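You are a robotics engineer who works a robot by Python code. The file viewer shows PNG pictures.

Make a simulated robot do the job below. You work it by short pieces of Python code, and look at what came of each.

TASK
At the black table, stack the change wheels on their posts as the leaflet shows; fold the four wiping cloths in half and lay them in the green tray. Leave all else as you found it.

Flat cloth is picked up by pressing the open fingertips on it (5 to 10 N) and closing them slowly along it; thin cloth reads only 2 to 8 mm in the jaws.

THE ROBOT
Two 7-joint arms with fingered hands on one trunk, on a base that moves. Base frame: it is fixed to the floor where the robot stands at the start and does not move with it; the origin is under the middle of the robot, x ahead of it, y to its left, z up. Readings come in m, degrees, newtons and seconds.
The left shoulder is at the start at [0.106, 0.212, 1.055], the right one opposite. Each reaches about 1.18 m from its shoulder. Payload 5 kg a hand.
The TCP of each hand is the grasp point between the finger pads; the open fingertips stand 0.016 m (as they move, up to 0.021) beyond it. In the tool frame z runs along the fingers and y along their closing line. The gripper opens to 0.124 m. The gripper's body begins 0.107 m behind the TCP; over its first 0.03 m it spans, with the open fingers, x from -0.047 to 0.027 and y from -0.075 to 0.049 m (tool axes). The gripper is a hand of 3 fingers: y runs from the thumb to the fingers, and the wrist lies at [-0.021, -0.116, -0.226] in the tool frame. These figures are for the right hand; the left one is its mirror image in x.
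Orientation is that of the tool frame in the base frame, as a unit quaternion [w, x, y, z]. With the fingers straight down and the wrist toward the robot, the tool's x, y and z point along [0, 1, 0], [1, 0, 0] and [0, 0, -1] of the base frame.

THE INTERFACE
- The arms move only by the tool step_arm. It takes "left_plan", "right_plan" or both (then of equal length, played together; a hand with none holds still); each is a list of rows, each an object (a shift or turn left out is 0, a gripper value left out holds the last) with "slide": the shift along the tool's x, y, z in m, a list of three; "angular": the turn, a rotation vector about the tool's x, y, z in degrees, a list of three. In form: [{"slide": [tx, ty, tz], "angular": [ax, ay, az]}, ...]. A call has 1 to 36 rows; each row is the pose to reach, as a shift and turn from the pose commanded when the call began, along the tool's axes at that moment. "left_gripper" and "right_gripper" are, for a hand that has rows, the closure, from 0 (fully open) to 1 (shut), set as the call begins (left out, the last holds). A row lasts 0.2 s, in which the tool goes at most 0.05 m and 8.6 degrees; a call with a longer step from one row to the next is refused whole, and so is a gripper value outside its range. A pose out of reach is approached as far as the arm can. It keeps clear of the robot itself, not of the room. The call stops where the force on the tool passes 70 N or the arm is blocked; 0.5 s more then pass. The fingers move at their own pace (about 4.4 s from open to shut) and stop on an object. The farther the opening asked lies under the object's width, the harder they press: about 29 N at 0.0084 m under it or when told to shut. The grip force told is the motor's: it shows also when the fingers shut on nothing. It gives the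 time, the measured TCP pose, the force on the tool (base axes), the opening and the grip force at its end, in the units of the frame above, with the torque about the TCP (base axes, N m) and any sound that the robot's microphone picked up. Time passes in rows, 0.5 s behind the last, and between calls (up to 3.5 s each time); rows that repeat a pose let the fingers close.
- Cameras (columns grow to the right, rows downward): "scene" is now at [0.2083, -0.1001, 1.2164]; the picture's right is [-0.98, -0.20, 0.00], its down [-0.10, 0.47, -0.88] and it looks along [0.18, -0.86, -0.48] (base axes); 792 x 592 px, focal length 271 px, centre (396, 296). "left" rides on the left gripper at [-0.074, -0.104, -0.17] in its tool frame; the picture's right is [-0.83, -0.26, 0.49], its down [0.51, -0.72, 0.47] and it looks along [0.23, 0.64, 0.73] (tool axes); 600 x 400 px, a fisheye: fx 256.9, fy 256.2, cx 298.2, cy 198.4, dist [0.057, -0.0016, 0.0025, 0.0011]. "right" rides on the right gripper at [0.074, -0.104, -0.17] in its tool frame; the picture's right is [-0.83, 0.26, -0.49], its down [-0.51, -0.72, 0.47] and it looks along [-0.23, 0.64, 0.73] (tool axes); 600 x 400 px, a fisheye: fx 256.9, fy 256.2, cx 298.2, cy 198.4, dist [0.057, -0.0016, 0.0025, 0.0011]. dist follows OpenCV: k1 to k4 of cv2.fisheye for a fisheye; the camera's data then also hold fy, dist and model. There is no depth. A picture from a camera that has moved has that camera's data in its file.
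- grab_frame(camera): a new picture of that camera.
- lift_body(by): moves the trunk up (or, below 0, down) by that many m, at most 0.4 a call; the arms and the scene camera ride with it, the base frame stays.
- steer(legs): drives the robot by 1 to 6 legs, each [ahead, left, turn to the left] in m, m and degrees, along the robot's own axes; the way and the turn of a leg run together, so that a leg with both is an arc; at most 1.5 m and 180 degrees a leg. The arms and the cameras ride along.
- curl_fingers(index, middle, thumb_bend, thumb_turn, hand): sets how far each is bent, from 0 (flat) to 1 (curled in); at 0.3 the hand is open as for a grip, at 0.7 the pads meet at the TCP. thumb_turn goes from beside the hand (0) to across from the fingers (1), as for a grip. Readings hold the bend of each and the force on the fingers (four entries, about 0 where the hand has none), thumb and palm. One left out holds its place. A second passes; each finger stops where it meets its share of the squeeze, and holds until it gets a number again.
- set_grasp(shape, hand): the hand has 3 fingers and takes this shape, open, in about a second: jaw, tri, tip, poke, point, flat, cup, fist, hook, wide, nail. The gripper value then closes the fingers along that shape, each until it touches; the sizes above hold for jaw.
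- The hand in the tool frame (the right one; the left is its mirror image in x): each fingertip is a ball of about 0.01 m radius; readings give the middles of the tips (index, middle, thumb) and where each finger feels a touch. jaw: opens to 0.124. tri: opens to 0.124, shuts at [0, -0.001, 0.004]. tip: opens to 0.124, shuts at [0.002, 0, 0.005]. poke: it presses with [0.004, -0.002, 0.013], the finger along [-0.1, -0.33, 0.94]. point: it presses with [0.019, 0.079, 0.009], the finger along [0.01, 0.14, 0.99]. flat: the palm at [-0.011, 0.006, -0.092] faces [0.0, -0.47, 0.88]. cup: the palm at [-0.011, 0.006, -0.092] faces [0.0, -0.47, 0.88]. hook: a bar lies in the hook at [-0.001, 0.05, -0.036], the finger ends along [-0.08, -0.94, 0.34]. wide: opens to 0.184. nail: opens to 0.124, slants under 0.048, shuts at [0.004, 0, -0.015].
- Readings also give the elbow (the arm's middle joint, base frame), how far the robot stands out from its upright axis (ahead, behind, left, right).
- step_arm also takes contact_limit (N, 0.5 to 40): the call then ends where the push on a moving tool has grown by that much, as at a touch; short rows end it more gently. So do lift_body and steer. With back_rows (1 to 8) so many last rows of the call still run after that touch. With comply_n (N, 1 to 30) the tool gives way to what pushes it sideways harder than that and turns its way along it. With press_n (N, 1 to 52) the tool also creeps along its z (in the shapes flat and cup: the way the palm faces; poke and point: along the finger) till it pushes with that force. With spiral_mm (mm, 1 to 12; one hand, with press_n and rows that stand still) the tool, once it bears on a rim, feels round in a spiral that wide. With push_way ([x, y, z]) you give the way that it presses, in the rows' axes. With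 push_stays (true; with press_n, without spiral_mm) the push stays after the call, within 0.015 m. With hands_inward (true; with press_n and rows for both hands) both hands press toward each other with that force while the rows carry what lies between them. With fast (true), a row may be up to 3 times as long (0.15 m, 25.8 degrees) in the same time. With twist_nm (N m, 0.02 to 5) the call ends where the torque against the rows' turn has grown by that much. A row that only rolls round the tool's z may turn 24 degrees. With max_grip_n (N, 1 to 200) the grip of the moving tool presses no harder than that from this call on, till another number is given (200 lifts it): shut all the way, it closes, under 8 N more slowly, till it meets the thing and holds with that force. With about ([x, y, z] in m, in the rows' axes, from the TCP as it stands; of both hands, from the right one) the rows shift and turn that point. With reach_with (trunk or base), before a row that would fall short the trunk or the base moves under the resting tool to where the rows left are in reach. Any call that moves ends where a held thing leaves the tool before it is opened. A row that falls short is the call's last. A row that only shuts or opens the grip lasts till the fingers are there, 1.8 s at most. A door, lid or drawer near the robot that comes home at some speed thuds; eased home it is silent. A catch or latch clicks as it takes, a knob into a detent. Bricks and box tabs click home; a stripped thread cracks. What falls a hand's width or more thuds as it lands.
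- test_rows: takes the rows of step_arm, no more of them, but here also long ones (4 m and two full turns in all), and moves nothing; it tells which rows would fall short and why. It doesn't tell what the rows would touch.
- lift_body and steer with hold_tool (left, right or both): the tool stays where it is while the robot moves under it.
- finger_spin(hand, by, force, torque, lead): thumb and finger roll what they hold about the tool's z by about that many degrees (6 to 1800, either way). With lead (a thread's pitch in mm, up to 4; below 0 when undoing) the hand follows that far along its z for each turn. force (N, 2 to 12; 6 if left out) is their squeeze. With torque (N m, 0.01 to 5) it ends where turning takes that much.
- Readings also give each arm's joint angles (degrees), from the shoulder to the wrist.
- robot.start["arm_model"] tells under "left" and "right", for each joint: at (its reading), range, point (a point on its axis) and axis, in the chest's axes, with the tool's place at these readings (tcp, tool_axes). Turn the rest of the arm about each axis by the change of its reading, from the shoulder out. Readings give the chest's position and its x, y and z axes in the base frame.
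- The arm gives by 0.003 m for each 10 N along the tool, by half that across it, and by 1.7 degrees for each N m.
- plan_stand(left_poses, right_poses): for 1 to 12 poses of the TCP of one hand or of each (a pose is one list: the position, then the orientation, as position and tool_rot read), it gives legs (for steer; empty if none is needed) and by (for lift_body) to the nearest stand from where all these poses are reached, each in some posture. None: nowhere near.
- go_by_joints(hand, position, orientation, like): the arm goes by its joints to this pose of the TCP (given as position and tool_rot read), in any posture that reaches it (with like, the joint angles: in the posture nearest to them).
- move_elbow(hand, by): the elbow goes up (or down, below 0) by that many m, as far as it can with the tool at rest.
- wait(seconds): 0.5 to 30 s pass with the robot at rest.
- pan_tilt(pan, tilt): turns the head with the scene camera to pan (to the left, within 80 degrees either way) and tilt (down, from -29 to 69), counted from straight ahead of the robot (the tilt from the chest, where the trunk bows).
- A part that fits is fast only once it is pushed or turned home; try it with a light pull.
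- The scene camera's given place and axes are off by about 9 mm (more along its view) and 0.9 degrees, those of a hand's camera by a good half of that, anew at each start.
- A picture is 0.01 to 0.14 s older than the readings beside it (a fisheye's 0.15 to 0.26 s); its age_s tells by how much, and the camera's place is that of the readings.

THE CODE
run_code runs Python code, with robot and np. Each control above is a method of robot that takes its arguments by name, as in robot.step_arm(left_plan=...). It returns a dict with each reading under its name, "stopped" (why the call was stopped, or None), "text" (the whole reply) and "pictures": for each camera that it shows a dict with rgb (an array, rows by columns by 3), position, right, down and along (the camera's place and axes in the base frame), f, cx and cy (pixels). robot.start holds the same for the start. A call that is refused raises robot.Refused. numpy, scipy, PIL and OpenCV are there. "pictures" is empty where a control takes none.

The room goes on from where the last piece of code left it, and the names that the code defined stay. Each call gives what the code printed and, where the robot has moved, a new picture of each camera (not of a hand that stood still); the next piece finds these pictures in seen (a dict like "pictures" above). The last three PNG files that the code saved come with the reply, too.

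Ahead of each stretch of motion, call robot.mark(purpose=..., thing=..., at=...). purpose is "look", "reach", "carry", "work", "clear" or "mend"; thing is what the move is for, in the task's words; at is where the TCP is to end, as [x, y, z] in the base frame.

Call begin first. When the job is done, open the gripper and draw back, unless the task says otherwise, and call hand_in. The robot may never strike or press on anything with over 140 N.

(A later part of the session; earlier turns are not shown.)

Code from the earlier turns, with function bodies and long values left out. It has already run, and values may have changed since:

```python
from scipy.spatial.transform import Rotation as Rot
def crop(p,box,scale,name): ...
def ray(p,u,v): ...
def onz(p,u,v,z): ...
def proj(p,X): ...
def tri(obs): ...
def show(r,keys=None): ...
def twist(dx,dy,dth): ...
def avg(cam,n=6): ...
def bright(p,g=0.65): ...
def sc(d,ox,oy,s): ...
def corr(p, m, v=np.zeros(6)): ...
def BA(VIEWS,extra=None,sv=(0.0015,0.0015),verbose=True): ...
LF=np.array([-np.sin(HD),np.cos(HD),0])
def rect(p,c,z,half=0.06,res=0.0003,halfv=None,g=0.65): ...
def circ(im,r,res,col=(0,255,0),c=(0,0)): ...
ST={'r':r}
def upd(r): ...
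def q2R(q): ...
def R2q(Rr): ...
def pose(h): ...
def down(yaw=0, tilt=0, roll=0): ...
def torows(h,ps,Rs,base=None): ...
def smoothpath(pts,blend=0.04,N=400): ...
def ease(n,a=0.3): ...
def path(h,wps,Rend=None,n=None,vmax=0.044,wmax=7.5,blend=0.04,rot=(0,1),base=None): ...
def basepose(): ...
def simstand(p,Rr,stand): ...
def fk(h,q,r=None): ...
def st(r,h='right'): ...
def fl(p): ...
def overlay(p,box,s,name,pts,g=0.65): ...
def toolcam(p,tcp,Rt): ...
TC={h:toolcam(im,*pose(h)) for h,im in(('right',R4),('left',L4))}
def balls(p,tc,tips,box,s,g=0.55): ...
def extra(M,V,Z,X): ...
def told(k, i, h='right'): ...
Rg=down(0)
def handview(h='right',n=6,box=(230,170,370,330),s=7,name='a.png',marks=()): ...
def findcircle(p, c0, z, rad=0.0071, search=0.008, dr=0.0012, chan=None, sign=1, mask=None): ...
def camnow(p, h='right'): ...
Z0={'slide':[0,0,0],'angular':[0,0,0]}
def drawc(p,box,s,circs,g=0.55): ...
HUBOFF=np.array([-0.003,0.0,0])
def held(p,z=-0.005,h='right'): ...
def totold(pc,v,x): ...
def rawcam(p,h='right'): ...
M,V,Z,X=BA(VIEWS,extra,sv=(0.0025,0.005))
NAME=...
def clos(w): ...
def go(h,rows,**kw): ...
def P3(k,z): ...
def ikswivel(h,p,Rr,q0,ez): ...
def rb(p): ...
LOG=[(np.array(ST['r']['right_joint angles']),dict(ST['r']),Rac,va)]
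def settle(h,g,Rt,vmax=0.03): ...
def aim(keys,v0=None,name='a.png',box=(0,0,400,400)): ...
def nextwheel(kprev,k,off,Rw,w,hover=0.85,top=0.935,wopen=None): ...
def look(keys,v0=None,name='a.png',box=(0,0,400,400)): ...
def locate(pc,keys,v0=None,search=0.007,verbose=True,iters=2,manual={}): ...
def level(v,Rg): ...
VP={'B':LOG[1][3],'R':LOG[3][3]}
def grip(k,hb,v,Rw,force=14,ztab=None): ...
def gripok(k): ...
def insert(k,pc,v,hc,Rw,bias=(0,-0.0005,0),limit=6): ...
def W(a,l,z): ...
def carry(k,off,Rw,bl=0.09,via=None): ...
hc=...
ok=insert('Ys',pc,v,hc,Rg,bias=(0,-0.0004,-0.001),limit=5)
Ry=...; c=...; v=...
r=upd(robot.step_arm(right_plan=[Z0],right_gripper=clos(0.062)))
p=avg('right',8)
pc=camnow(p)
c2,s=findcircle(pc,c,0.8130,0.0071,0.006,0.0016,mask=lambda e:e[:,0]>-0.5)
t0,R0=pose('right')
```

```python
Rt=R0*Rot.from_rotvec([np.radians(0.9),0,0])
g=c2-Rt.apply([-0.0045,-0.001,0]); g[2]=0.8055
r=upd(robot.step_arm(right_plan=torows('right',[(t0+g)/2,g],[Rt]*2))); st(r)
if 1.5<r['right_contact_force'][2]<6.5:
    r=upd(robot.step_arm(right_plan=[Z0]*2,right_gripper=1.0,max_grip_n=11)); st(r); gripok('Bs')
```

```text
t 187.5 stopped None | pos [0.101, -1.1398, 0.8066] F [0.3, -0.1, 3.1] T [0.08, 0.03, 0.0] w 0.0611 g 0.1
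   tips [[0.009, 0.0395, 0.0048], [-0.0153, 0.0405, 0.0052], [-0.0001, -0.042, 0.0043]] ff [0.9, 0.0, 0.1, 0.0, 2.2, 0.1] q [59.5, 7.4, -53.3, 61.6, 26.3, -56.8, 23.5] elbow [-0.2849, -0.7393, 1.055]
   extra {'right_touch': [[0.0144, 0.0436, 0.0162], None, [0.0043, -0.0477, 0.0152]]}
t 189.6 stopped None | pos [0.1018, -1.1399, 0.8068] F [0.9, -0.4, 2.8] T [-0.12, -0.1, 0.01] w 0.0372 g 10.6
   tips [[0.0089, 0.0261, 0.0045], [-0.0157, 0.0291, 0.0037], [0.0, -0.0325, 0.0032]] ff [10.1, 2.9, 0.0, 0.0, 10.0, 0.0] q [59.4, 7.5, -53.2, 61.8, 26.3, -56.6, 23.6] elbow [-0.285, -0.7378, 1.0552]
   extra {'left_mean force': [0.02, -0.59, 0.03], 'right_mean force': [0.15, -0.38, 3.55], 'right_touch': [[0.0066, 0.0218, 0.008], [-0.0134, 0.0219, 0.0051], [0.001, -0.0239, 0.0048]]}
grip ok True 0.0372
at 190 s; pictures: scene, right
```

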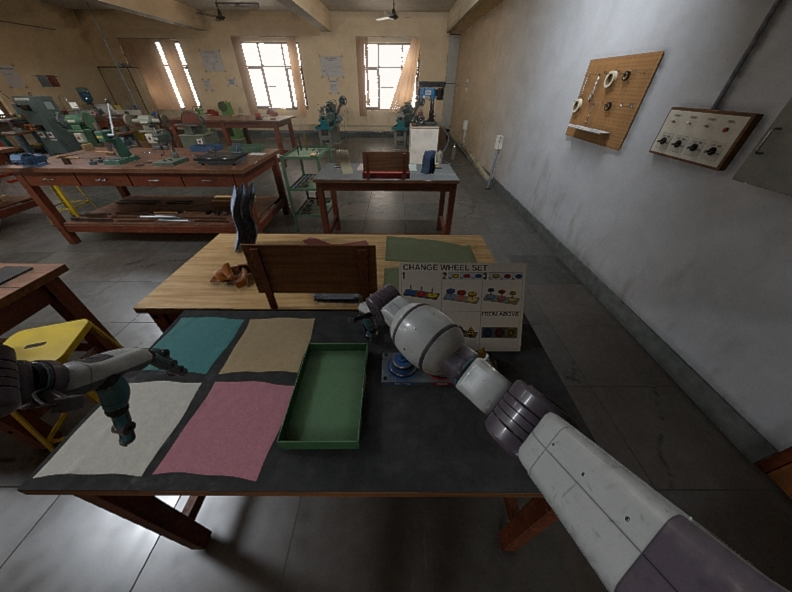

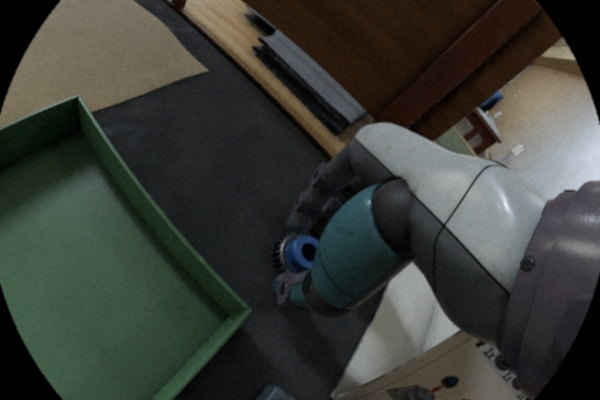

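```python
Rg2=Rg*Rot.from_rotvec([np.radians(0.9),0,0])
r=carry('Bs',[-0.013,0.001,-0.006],Rg2,bl=0.05,via=W(0.71,0.06,0))
pc,v,f,hc=aim(['s1','s2'],VP['B']); print(totold(pc,v,X['tB']).round(4))
```

```text
t 190.5 stopped None | pos [0.1001, -1.1394, 0.8162] F [-0.2, 0.3, -1.6] T [-0.05, -0.04, 0.0] w 0.037 g 10.7
   tips [[0.0089, 0.0261, 0.0045], [-0.0157, 0.0291, 0.0037], [0.0, -0.0321, 0.0046]] ff [7.6, 2.4, 0.0, 0.1, 9.8, 0.0] q [59.8, 7.7, -53.1, 62.6, 26.5, -58.4, 23.5] elbow [-0.286, -0.741, 1.0579]
   extra {'right_touch': [[0.0047, 0.019, 0.0047], [-0.0143, 0.0221, 0.0053], [-0.002, -0.0234, 0.0042]]}
t 192.6 stopped stopped in row 10 (right hand): the held thing left the tool; the commanded pose is now the measured one | pos [0.0258, -1.0095, 0.9454] F [-0.5, 0.2, -0.1] T [-0.01, -0.06, 0.02] w 0.0229 g 0.0
   tips [[0.0089, 0.017, 0.005], [-0.0163, 0.0241, 0.0046], [0.0, -0.0224, 0.0026]] ff [0.0, 0.0, 0.0, 0.1, 0.0, 0.0] q [52.6, 18.9, -49.9, 101.9, 16.9, -88.7, 48.4] elbow [-0.3869, -0.705, 1.0279]
   extra {'heard': 'thud', 'stopped in row 10 (right hand)': 'the held thing left the tool; the commanded pose is now the measured one'}
Traceback (most recent call last):
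  File "code62", line 3, in <module>
    r=carry('Bs',[-0.013,0.001,-0.006],Rg2,bl=0.05,via=W(0.71,0.06,0))
  File "code52", line 14, in carry
    if r['stopped']: raise RuntimeError('stopped')
                     ^^^^^^^^^^^^^^^^^^^^^^^^^^^^^
RuntimeError: stopped
at 193 s; pictures: scene, right
```

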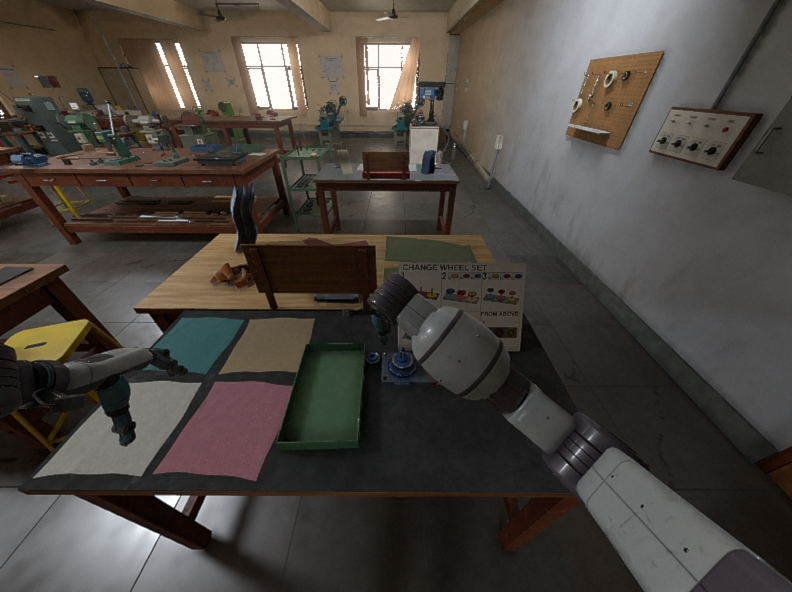

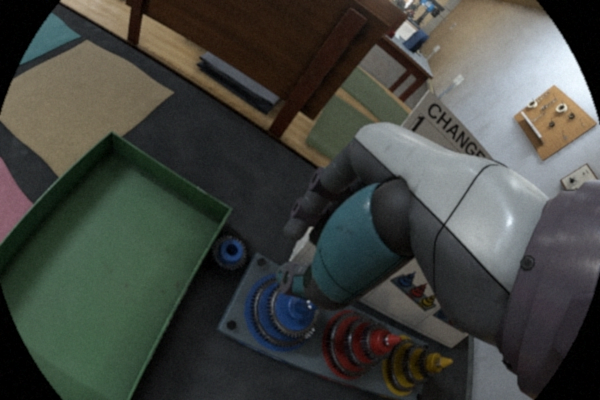

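```python
p=avg('right',8); pc=camnow(p); v,f=locate(pc,['s1','s2'],VP['B'],manual={})
q=corr(pc,np.zeros(6),v)
overlay(q,(160,170,340,350),7,'a.png',X)
S5=avg('scene'); S5c=corr(S5,M['scene'],V[7]); overlay(S5c,(270,320,440,460),7,'b.png',X)
c,s=findcircle(q,onz(q,232,250,0.8204),0.8204,0.0071,0.004,0.0016); print(c,s,rb(c))
for k in('trFR','trNR','trFL','trNL','s1','s2','lfBL','dB'): print(k,rb(X[k]).round(4))
```

```text
v [12.   0.9  8.3] [-0.22 -0.28  0.81] {'s1': (0.91, [0.1, -0.2]), 's2': (0.99, [-0.1, 0.2])} missed {}
[ 0.08117992 -1.03157525  0.8204    ] 0.9944095061400494 [0.73418845 0.07407359 0.8204    ]
trFR [0.773  0.0943 0.8364]
trNR [0.4557 0.0868 0.836 ]
trFL [0.7708 0.2916 0.8358]
trNL [0.4526 0.2863 0.8359]
s1 [0.7439 0.0307 0.8148]
s2 [0.6512 0.0303 0.815 ]
lfBL [ 0.7755 -0.0091  0.8006]
dB [ 0.6963 -0.024   0.814 ]
at 193 s; pictures: a.png, b.png
```

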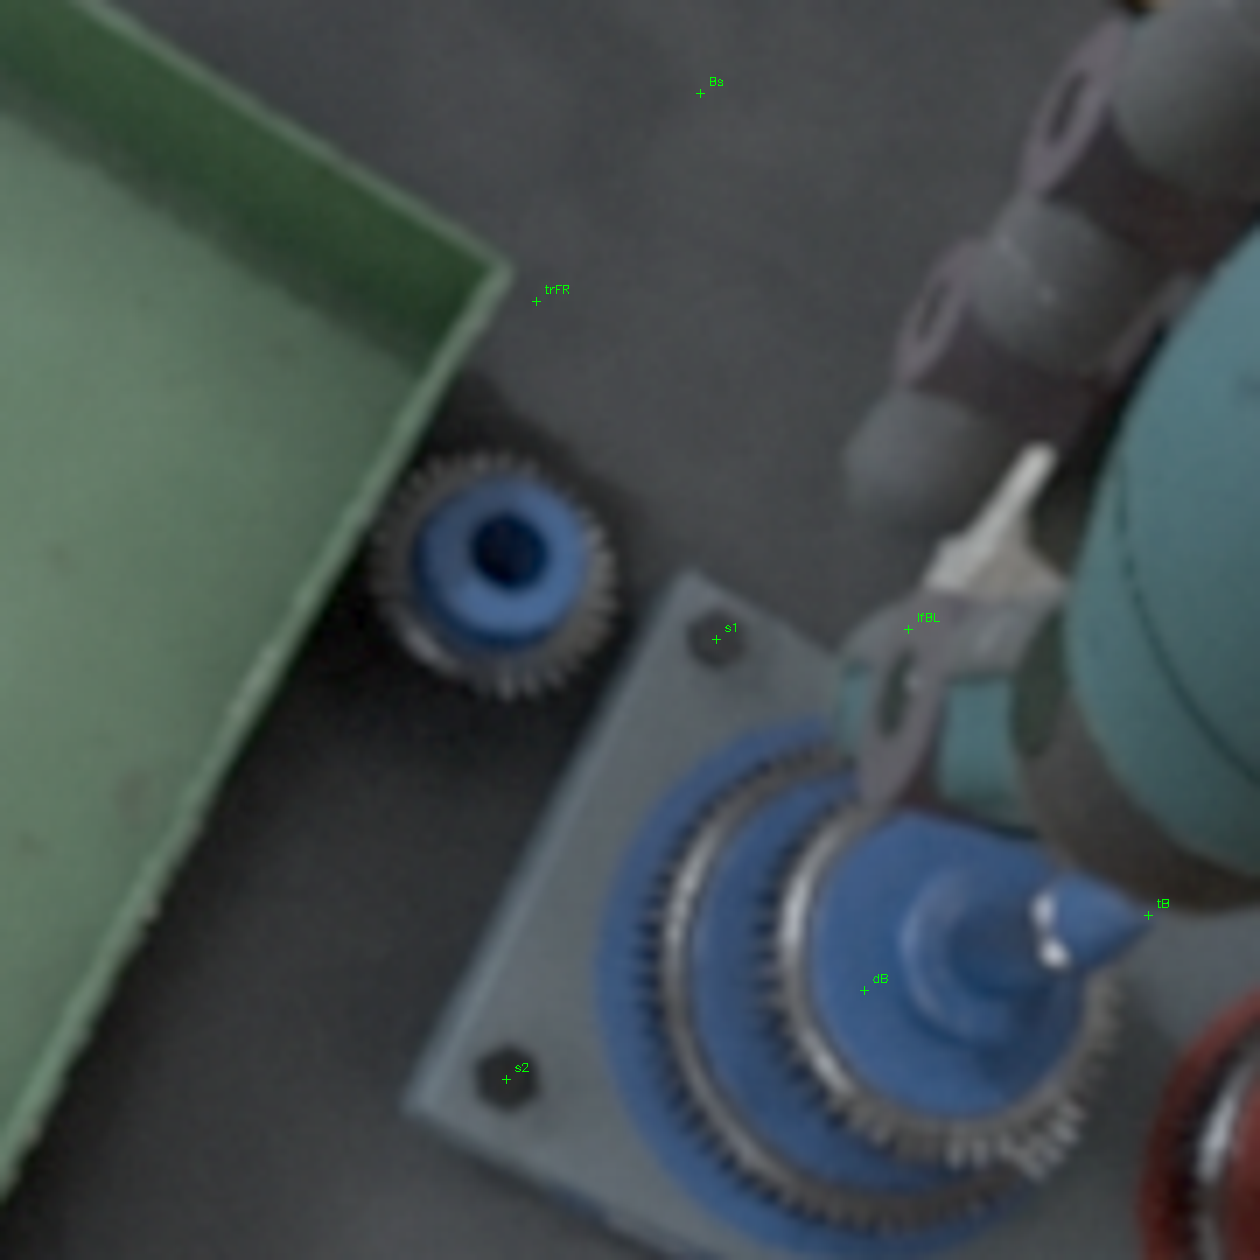

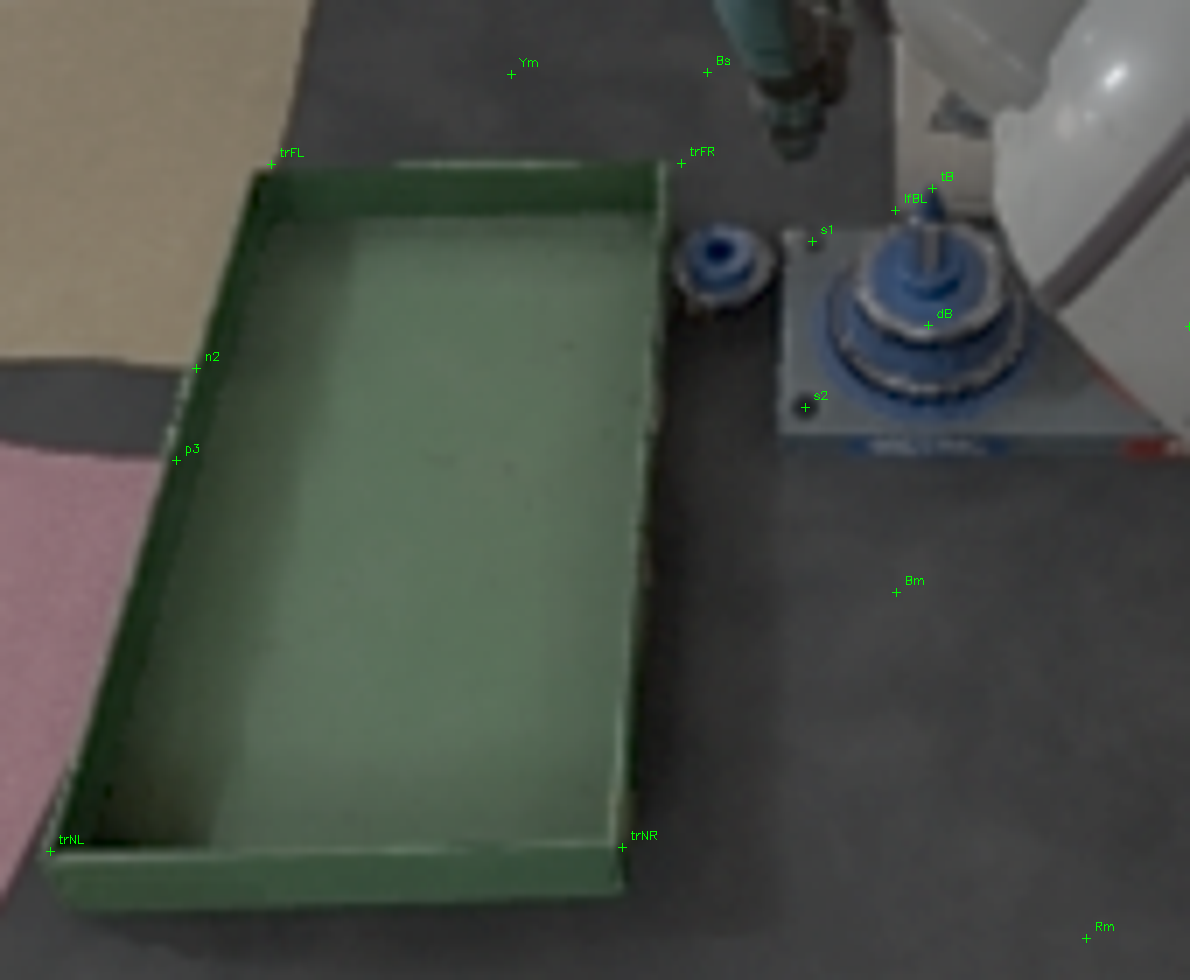

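```python
X['Bs']=c.copy(); hbT=totold(pc,v,c); vB=v.copy(); print(hbT)
robot.mark(purpose='mend',thing=NAME['Bs'],at=fl([hbT[0],hbT[1],0.81]))
r=upd(robot.set_grasp(shape='nail',hand='right')); st(r)
Rn=level(v,Rg); tg=hbT-Rn.apply([0.004,0,0]); tg[2]=0.875
p0,_=pose('right')
r=go('right',path('right',[np.r_[tg[:2],0.93],tg],Rn,n=12,blend=0.03),right_gripper=clos(0.040)); st(r); print(r['right_bend'])
p=handview(box=(220,150,380,350),s=6,n=8,marks=ST['r']['right_fingertips'])
```

```text
[ 0.06578798 -1.03124796  0.81163161]
t 194.1 stopped None | pos [0.0267, -1.01, 0.9448] F [0.0, -0.2, -0.2] T [0.03, -0.01, 0.0] w 0.1133 g 0.0
   tips [[0.0013, 0.0672, 0.0036], [-0.0134, -0.0063, -0.0528], [-0.0003, -0.0687, 0.0033]] ff [0.0, 0.0, 0.0, 0.0, 0.0, 0.0] q [52.6, 19.0, -49.8, 101.9, 16.9, -88.6, 48.4] elbow [-0.3869, -0.705, 1.0279]
t 197.1 stopped None | pos [0.0624, -1.0317, 0.875] F [0.1, -0.2, 0.0] T [0.03, 0.02, 0.0] w 0.0413 g 0.0
   tips [[0.0032, 0.0303, -0.0144], [-0.0126, -0.0036, -0.0568], [0.0017, -0.0316, -0.0167]] ff [0.0, 0.0, 0.0, 0.0, 0.0, 0.0] q [51.7, 14.2, -52.8, 91.3, 11.4, -82.3, 51.3] elbow [-0.3481, -0.6991, 1.014]
[0.67, 0.93, 0.5, 1.0]
at 197 s; pictures: scene, right, a.png
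```

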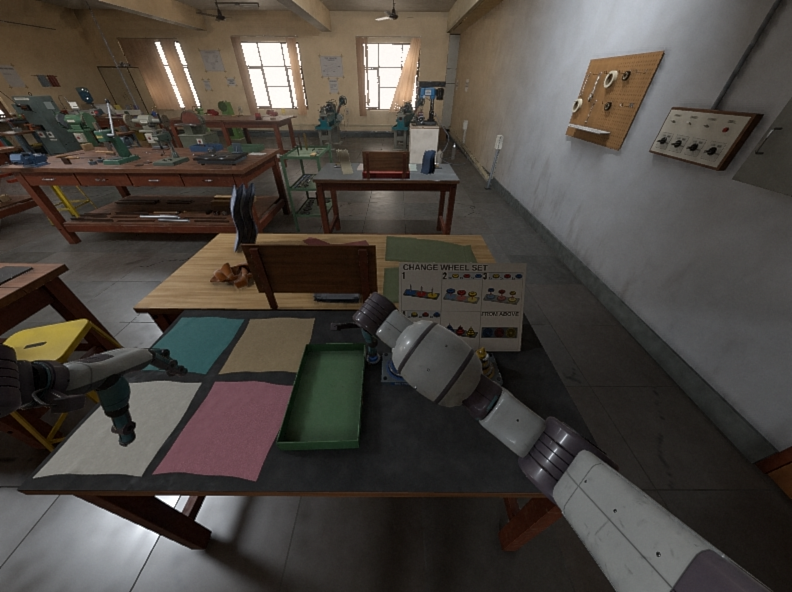

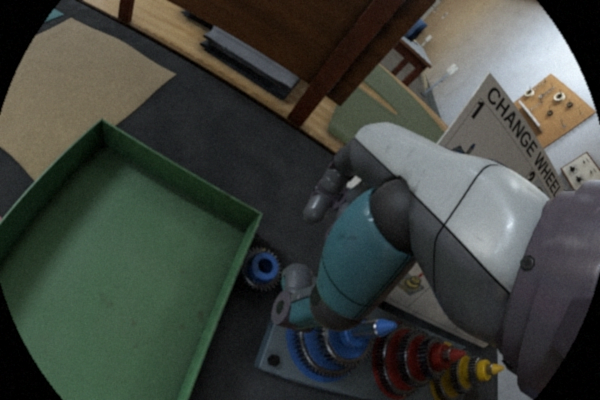

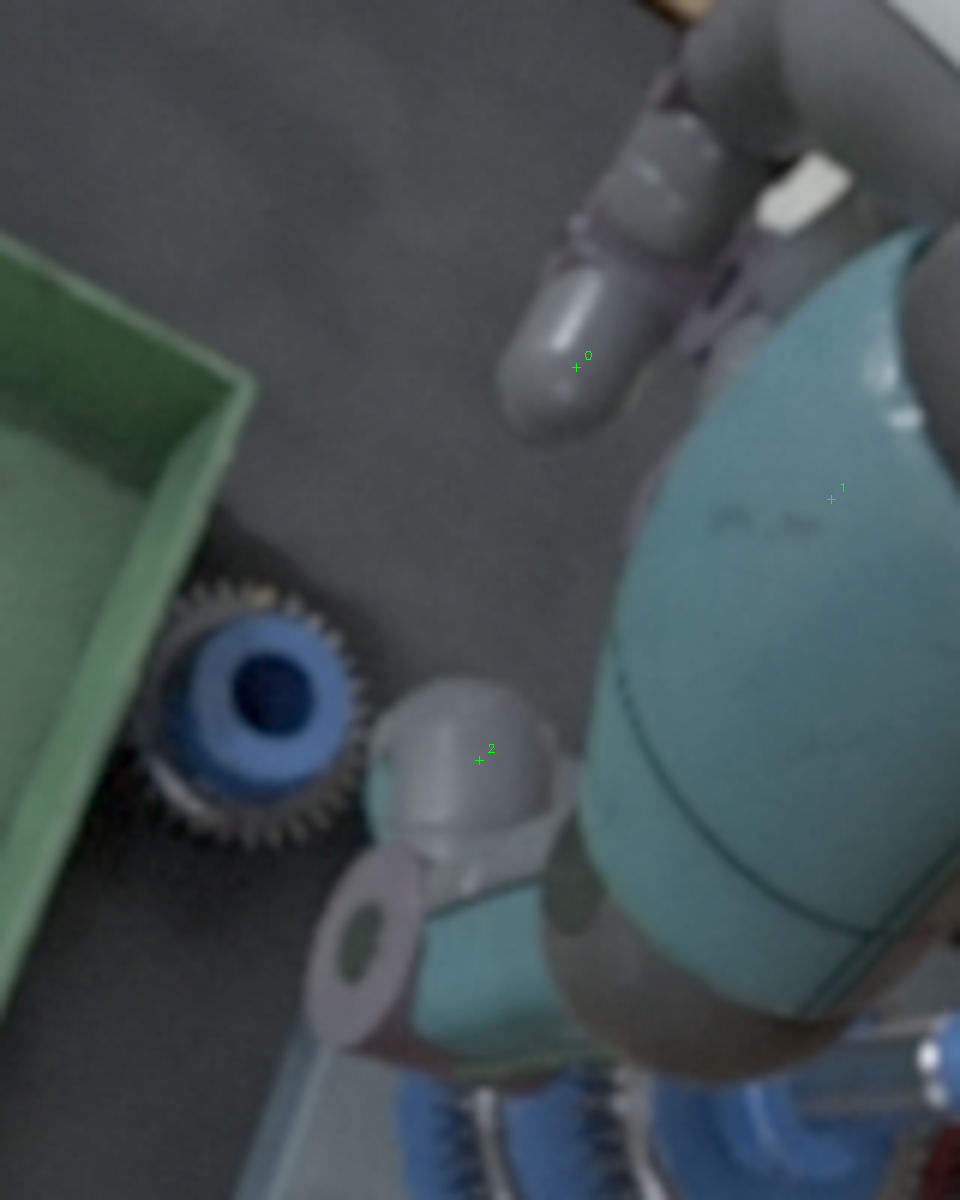

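```python
pc=camnow(p); v,f=locate(pc,['s2','Bs'],vB); hb=totold(pc,v,X['Bs']); c,s=findcircle(pc,hb,0.8128,0.0071,0.003,0.0016); print(hb,c,s)
NAILOFF=np.array([0.0028,-0.0007,0])
g=c-Rn.apply(NAILOFF); g[2]=0.8085
r=go('right',path('right',[g+[0,0,0.03],g],Rn,vmax=0.018,blend=0.015),right_gripper=clos(0.0355)); st(r)
p=handview(box=(250,190,350,320),s=9,n=8,marks=ST['r']['right_fingertips'])
pc=camnow(p); c2,s=findcircle(pc,c,0.8128,0.0071,0.003,0.0016,mask=lambda e:e[:,0]>-0.3); t0,R0=pose('right'); print(c2,s,R0.inv().apply(c2-t0).round(4))
```

```text
v [11.5  0.6  8.2] [-0.24 -0.28  0.76] {'s2': (1.0, [-0.1, -0.0]), 'Bs': (1.0, [0.1, 0.0])} missed {}
[ 0.06707371 -1.03051867  0.81191386] [ 0.06739282 -1.0299554   0.8128    ] 0.9976276358511171
t 198.5 stopped None | pos [0.0643, -1.0315, 0.8088] F [-0.2, 0.0, 0.0] T [0.0, -0.04, 0.02] w 0.0352 g 0.0
   tips [[0.0038, 0.0278, -0.0147], [-0.013, -0.0036, -0.0565], [0.0033, -0.0297, -0.0165]] ff [0.1, 0.0, 0.0, 0.0, 0.0, 0.0] q [48.7, 13.2, -53.9, 85.9, 8.3, -75.7, 52.0] elbow [-0.342, -0.6799, 0.996]
[ 0.06806161 -1.02890155  0.8128    ] 0.9891328181529672 [ 0.0041 -0.002  -0.004 ]
at 198 s; pictures: scene, right, a.png
```

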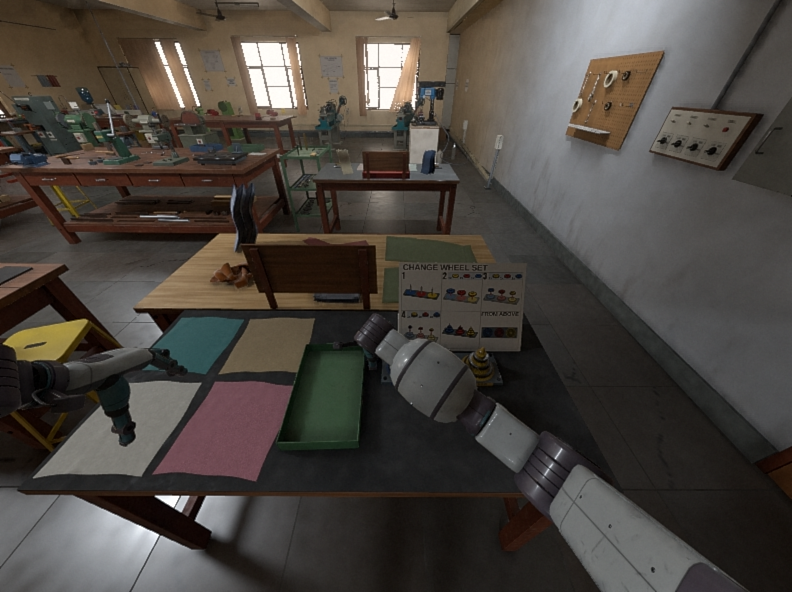

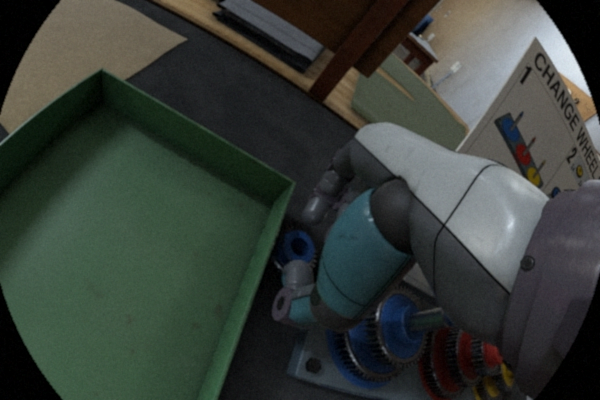

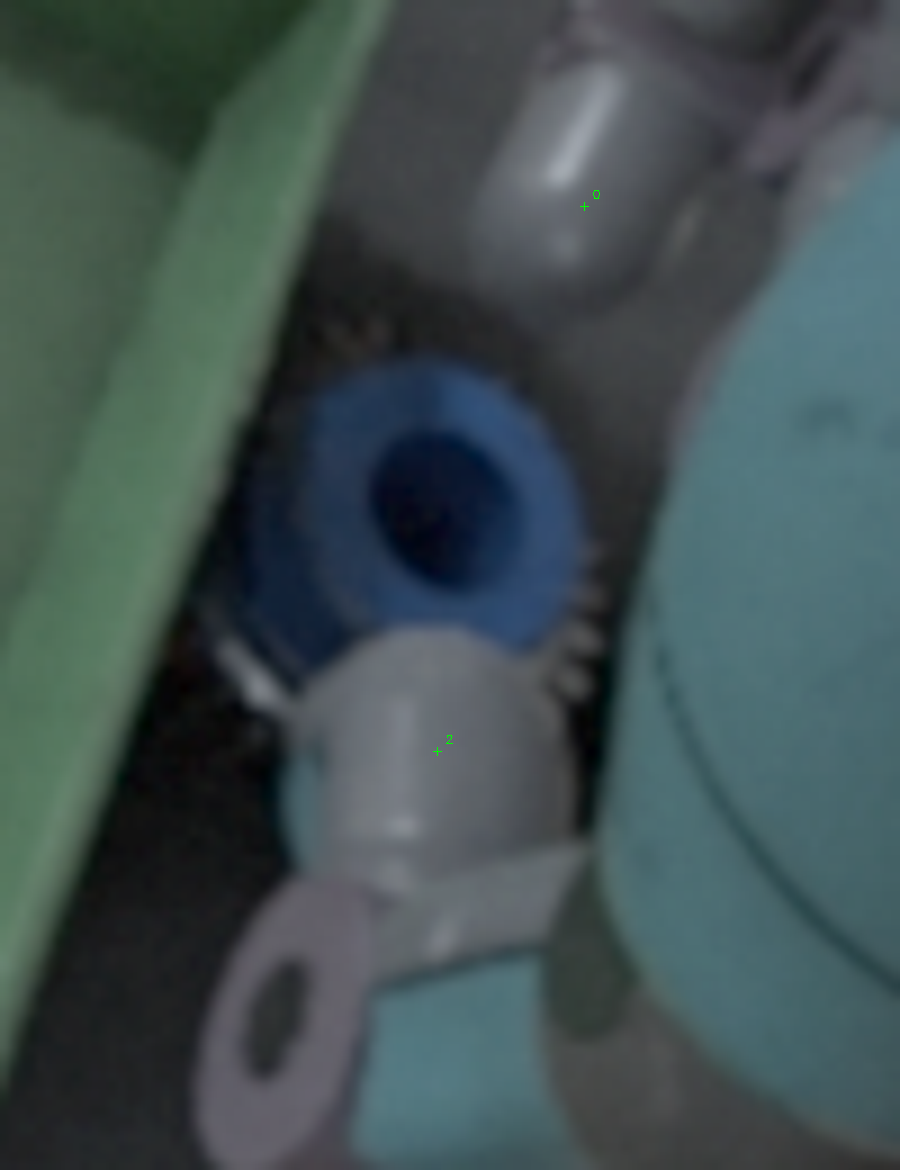

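```python
row={'slide':[0.0004,-0.0007,0.004],'angular':[0,0,0]}
r=upd(robot.step_arm(right_plan=[row]*5,press_n=3)); st(r)
```

```text
t 199.8 stopped None | pos [0.0641, -1.0305, 0.7987] F [0.1, -0.1, 0.9] T [-0.03, -0.03, 0.01] w 0.0354 g 0.0
   tips [[0.0038, 0.0278, -0.0147], [-0.013, -0.0036, -0.0565], [0.0033, -0.0297, -0.0165]] ff [1.0, 0.0, 0.1, 0.1, 0.1, 0.0] q [48.2, 13.1, -54.0, 85.1, 7.8, -74.6, 52.1] elbow [-0.3409, -0.6758, 0.994]
   extra {'left_mean force': [0.07, -0.66, 0.13], 'right_mean force': [0.06, 0.0, 0.06], 'right_touch': [[0.0085, 0.022, -0.004], None, None]}
at 200 s; pictures: scene, right
```

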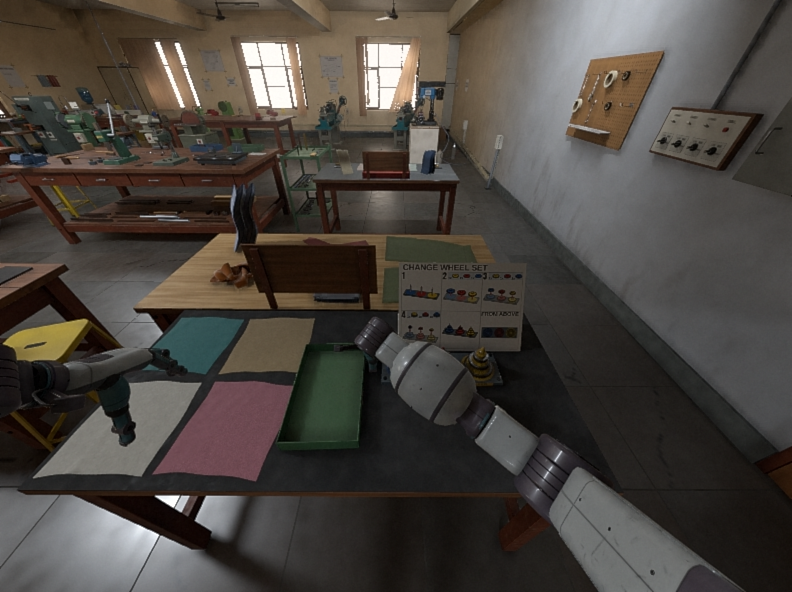

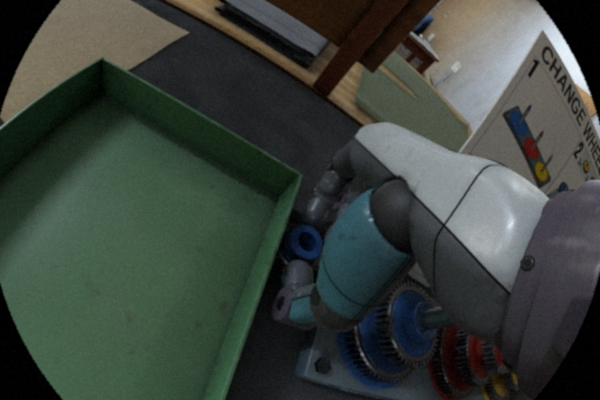

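```python
r=upd(robot.step_arm(right_plan=[Z0]*2,right_gripper=1.0,max_grip_n=7,press_n=3)); st(r)
p=handview(box=(250,190,350,320),s=9,n=8,marks=ST['r']['right_fingertips'])
```

```text
t 201.8 stopped None | pos [0.0644, -1.0309, 0.7982] F [-0.2, -0.8, 2.9] T [-0.01, -0.01, -0.02] w 0.0241 g 6.9
   tips [[0.0047, 0.0217, -0.0153], [-0.013, -0.004, -0.0698], [0.0032, -0.0237, -0.017]] ff [8.6, 0.0, 0.1, 0.1, 6.7, 0.0] q [48.2, 13.0, -54.0, 85.0, 7.7, -74.5, 52.2] elbow [-0.341, -0.6758, 0.993]
   extra {'left_mean force': [-0.11, -0.69, 0.18], 'right_mean force': [-0.28, -0.6, 3.8], 'right_touch': [[0.0058, 0.0134, -0.0125], None, [0.0035, -0.0148, -0.0161]]}
at 202 s; pictures: scene, right, a.png
```

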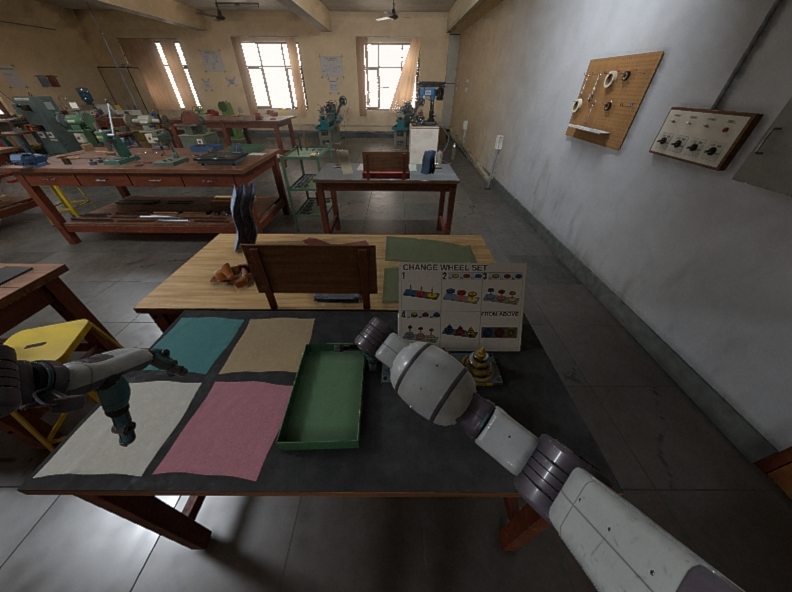

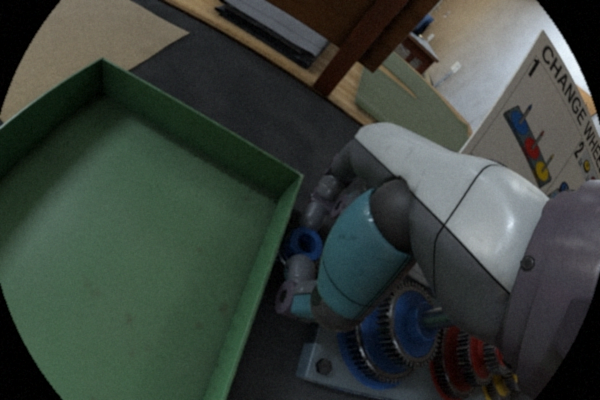

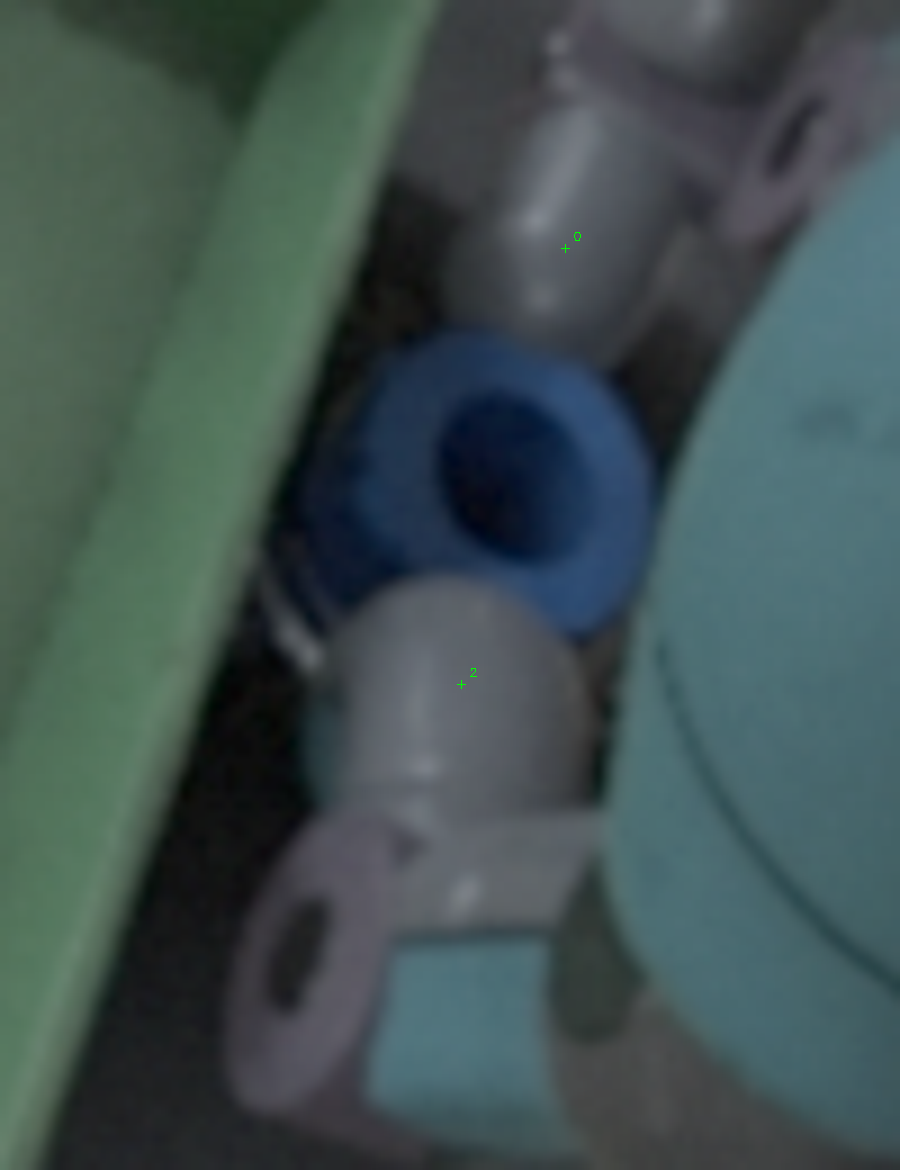

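```python
def heldN(p,z=-0.0155):
    tc=corr(TC['right'],M['right']); tc['rgb']=p['rgb']
    return findcircle(tc,[0.004,-0.001,z],z,0.0071,0.005,0.0014)
print(heldN(p))
p0,R0=pose('right')
r=upd(robot.step_arm(right_plan=torows('right',[p0+[0,0,0.004],p0+[0,0,0.011]],[R0]*2))); st(r)
pa=avg('right',6); print(heldN(pa))
r=upd(robot.wait(seconds=1.5)); st(r)
pb=handview(box=(250,190,350,320),s=9,n=6,marks=ST['r']['right_fingertips']); print(heldN(pb))
```

```text
(array([ 0.00372806, -0.00289146, -0.0155    ]), np.float64(0.9249250385377055))
t 202.7 stopped None | pos [0.0644, -1.0303, 0.8067] F [0.1, -0.1, -1.8] T [0.0, 0.0, -0.01] w 0.0236 g 7.7
   tips [[0.0047, 0.0207, -0.0139], [-0.0127, -0.0023, -0.0704], [0.003, -0.0243, -0.0161]] ff [5.5, 0.0, 0.0, 0.0, 5.3, 0.1] q [48.4, 13.1, -53.7, 85.9, 8.0, -75.6, 51.9] elbow [-0.341, -0.6779, 0.9949]
   extra {'right_touch': [[0.0051, 0.014, -0.0142], None, [0.0034, -0.0148, -0.0153]]}
(array([ 0.00534479, -0.00338657, -0.0155    ]), np.float64(0.9168227790004974))
t 204.2 stopped None | pos [0.0644, -1.0306, 0.8075] F [0.1, -0.2, -1.7] T [0.02, 0.0, 0.0] w 0.0236 g 6.9
   tips [[0.0047, 0.0207, -0.0139], [-0.0127, -0.0023, -0.0704], [0.003, -0.0243, -0.0161]] ff [5.4, 0.1, 0.0, 0.0, 5.3, 0.1] q [48.4, 13.1, -53.7, 85.9, 8.0, -75.6, 51.8] elbow [-0.3419, -0.6778, 0.995]
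   extra {'left_mean force': [-0.01, -0.64, 0.38], 'right_mean force': [0.06, -0.06, -1.74], 'right_touch': [[0.0053, 0.0142, -0.0131], None, [0.0027, -0.0155, -0.0147]]}
(array([ 0.00533586, -0.00326165, -0.0155    ]), np.float64(0.9159589248032045))
at 204 s; pictures: scene, right, a.png
```

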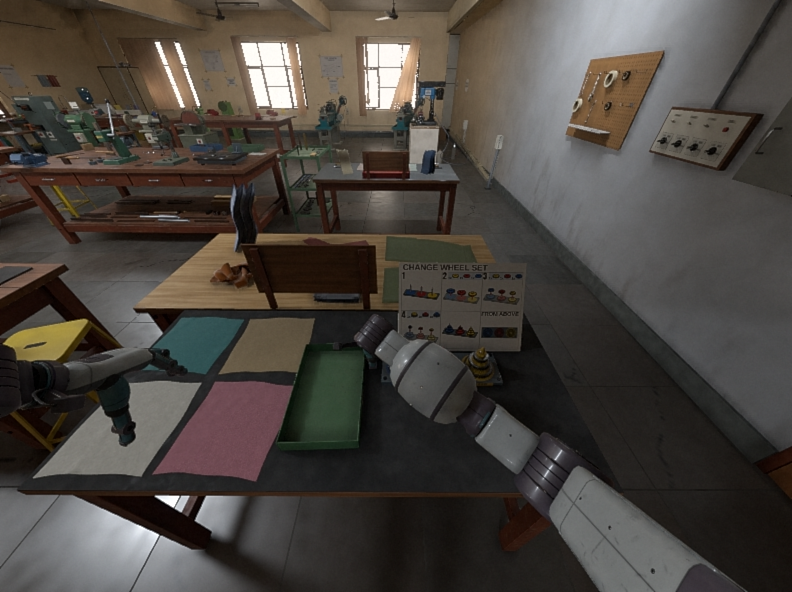

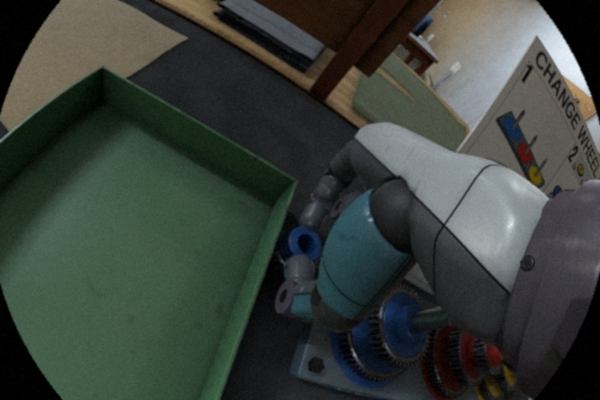

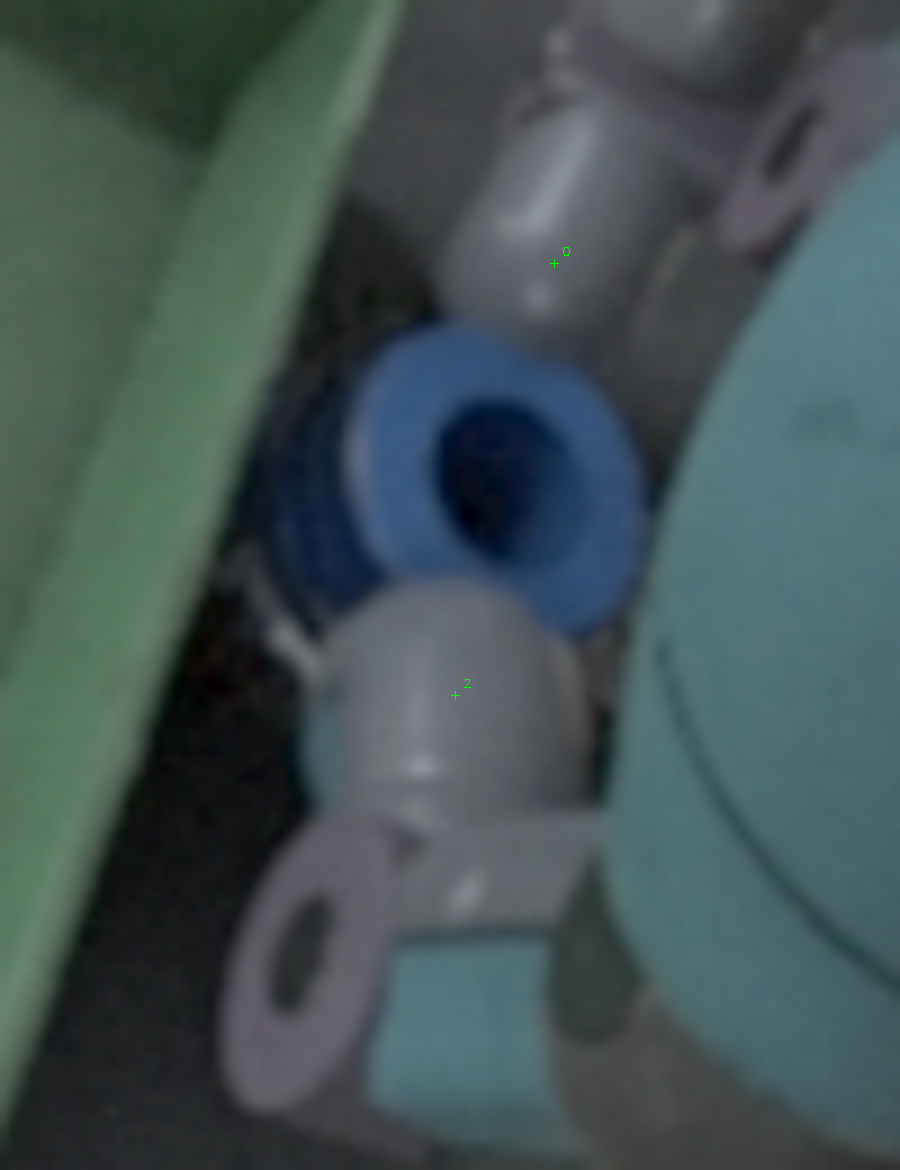

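```python
tip=X['tB']+[-0.0128,0.001,-0.0065]; tgt=tip-Rn.apply([0.005,-0.001,0]); tgt[2]=0.921
robot.mark(purpose='carry',thing=NAME['Bs'],at=fl([tgt[0],tgt[1],0.854]))
p0,R0=pose('right')
r=go('right',path('right',[p0-0.005*LF+[0,0,0.025],np.r_[(p0-0.008*LF)[:2],0.928],tgt+[0,0,0.007],tgt],Rn,vmax=0.018,blend=[0.01,0.04,0.02])); st(r)
p=handview(box=(240,190,350,320),s=9,n=8,name='b.png',marks=ST['r']['right_fingertips']); print(heldN(p))
pc=camnow(p); v,f=locate(pc,['s1','s2'],vB); overlay(corr(pc,np.zeros(6),v),(150,170,450,400),4.4,'a.png',X); print(totold(pc,v,X['tB']).round(4))
```

```text
t 207.5 stopped None | pos [-0.0394, -1.0085, 0.9193] F [0.2, -0.2, -1.8] T [0.02, 0.03, -0.01] w 0.0236 g 7.4
   tips [[0.0047, 0.0207, -0.0139], [-0.0127, -0.0023, -0.0704], [0.003, -0.0243, -0.0161]] ff [5.4, 0.0, 0.0, 0.0, 5.2, 0.0] q [47.5, 24.4, -46.6, 105.4, 15.6, -86.9, 48.5] elbow [-0.4362, -0.6738, 1.014]
   extra {'right_touch': [[0.0048, 0.0138, -0.0141], None, [0.0031, -0.015, -0.0155]]}
(array([ 0.005306  , -0.00344662, -0.0155    ]), np.float64(0.9197645153098876))
v [10.7  1.1  9.5] [-0.24 -0.25  0.83] {'s1': (0.95, [-0.0, -0.1]), 's2': (0.99, [0.0, 0.1])} missed {}
[-0.0344 -1.0082  0.8976]
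at 208 s; pictures: scene, right, b.png, a.png
```

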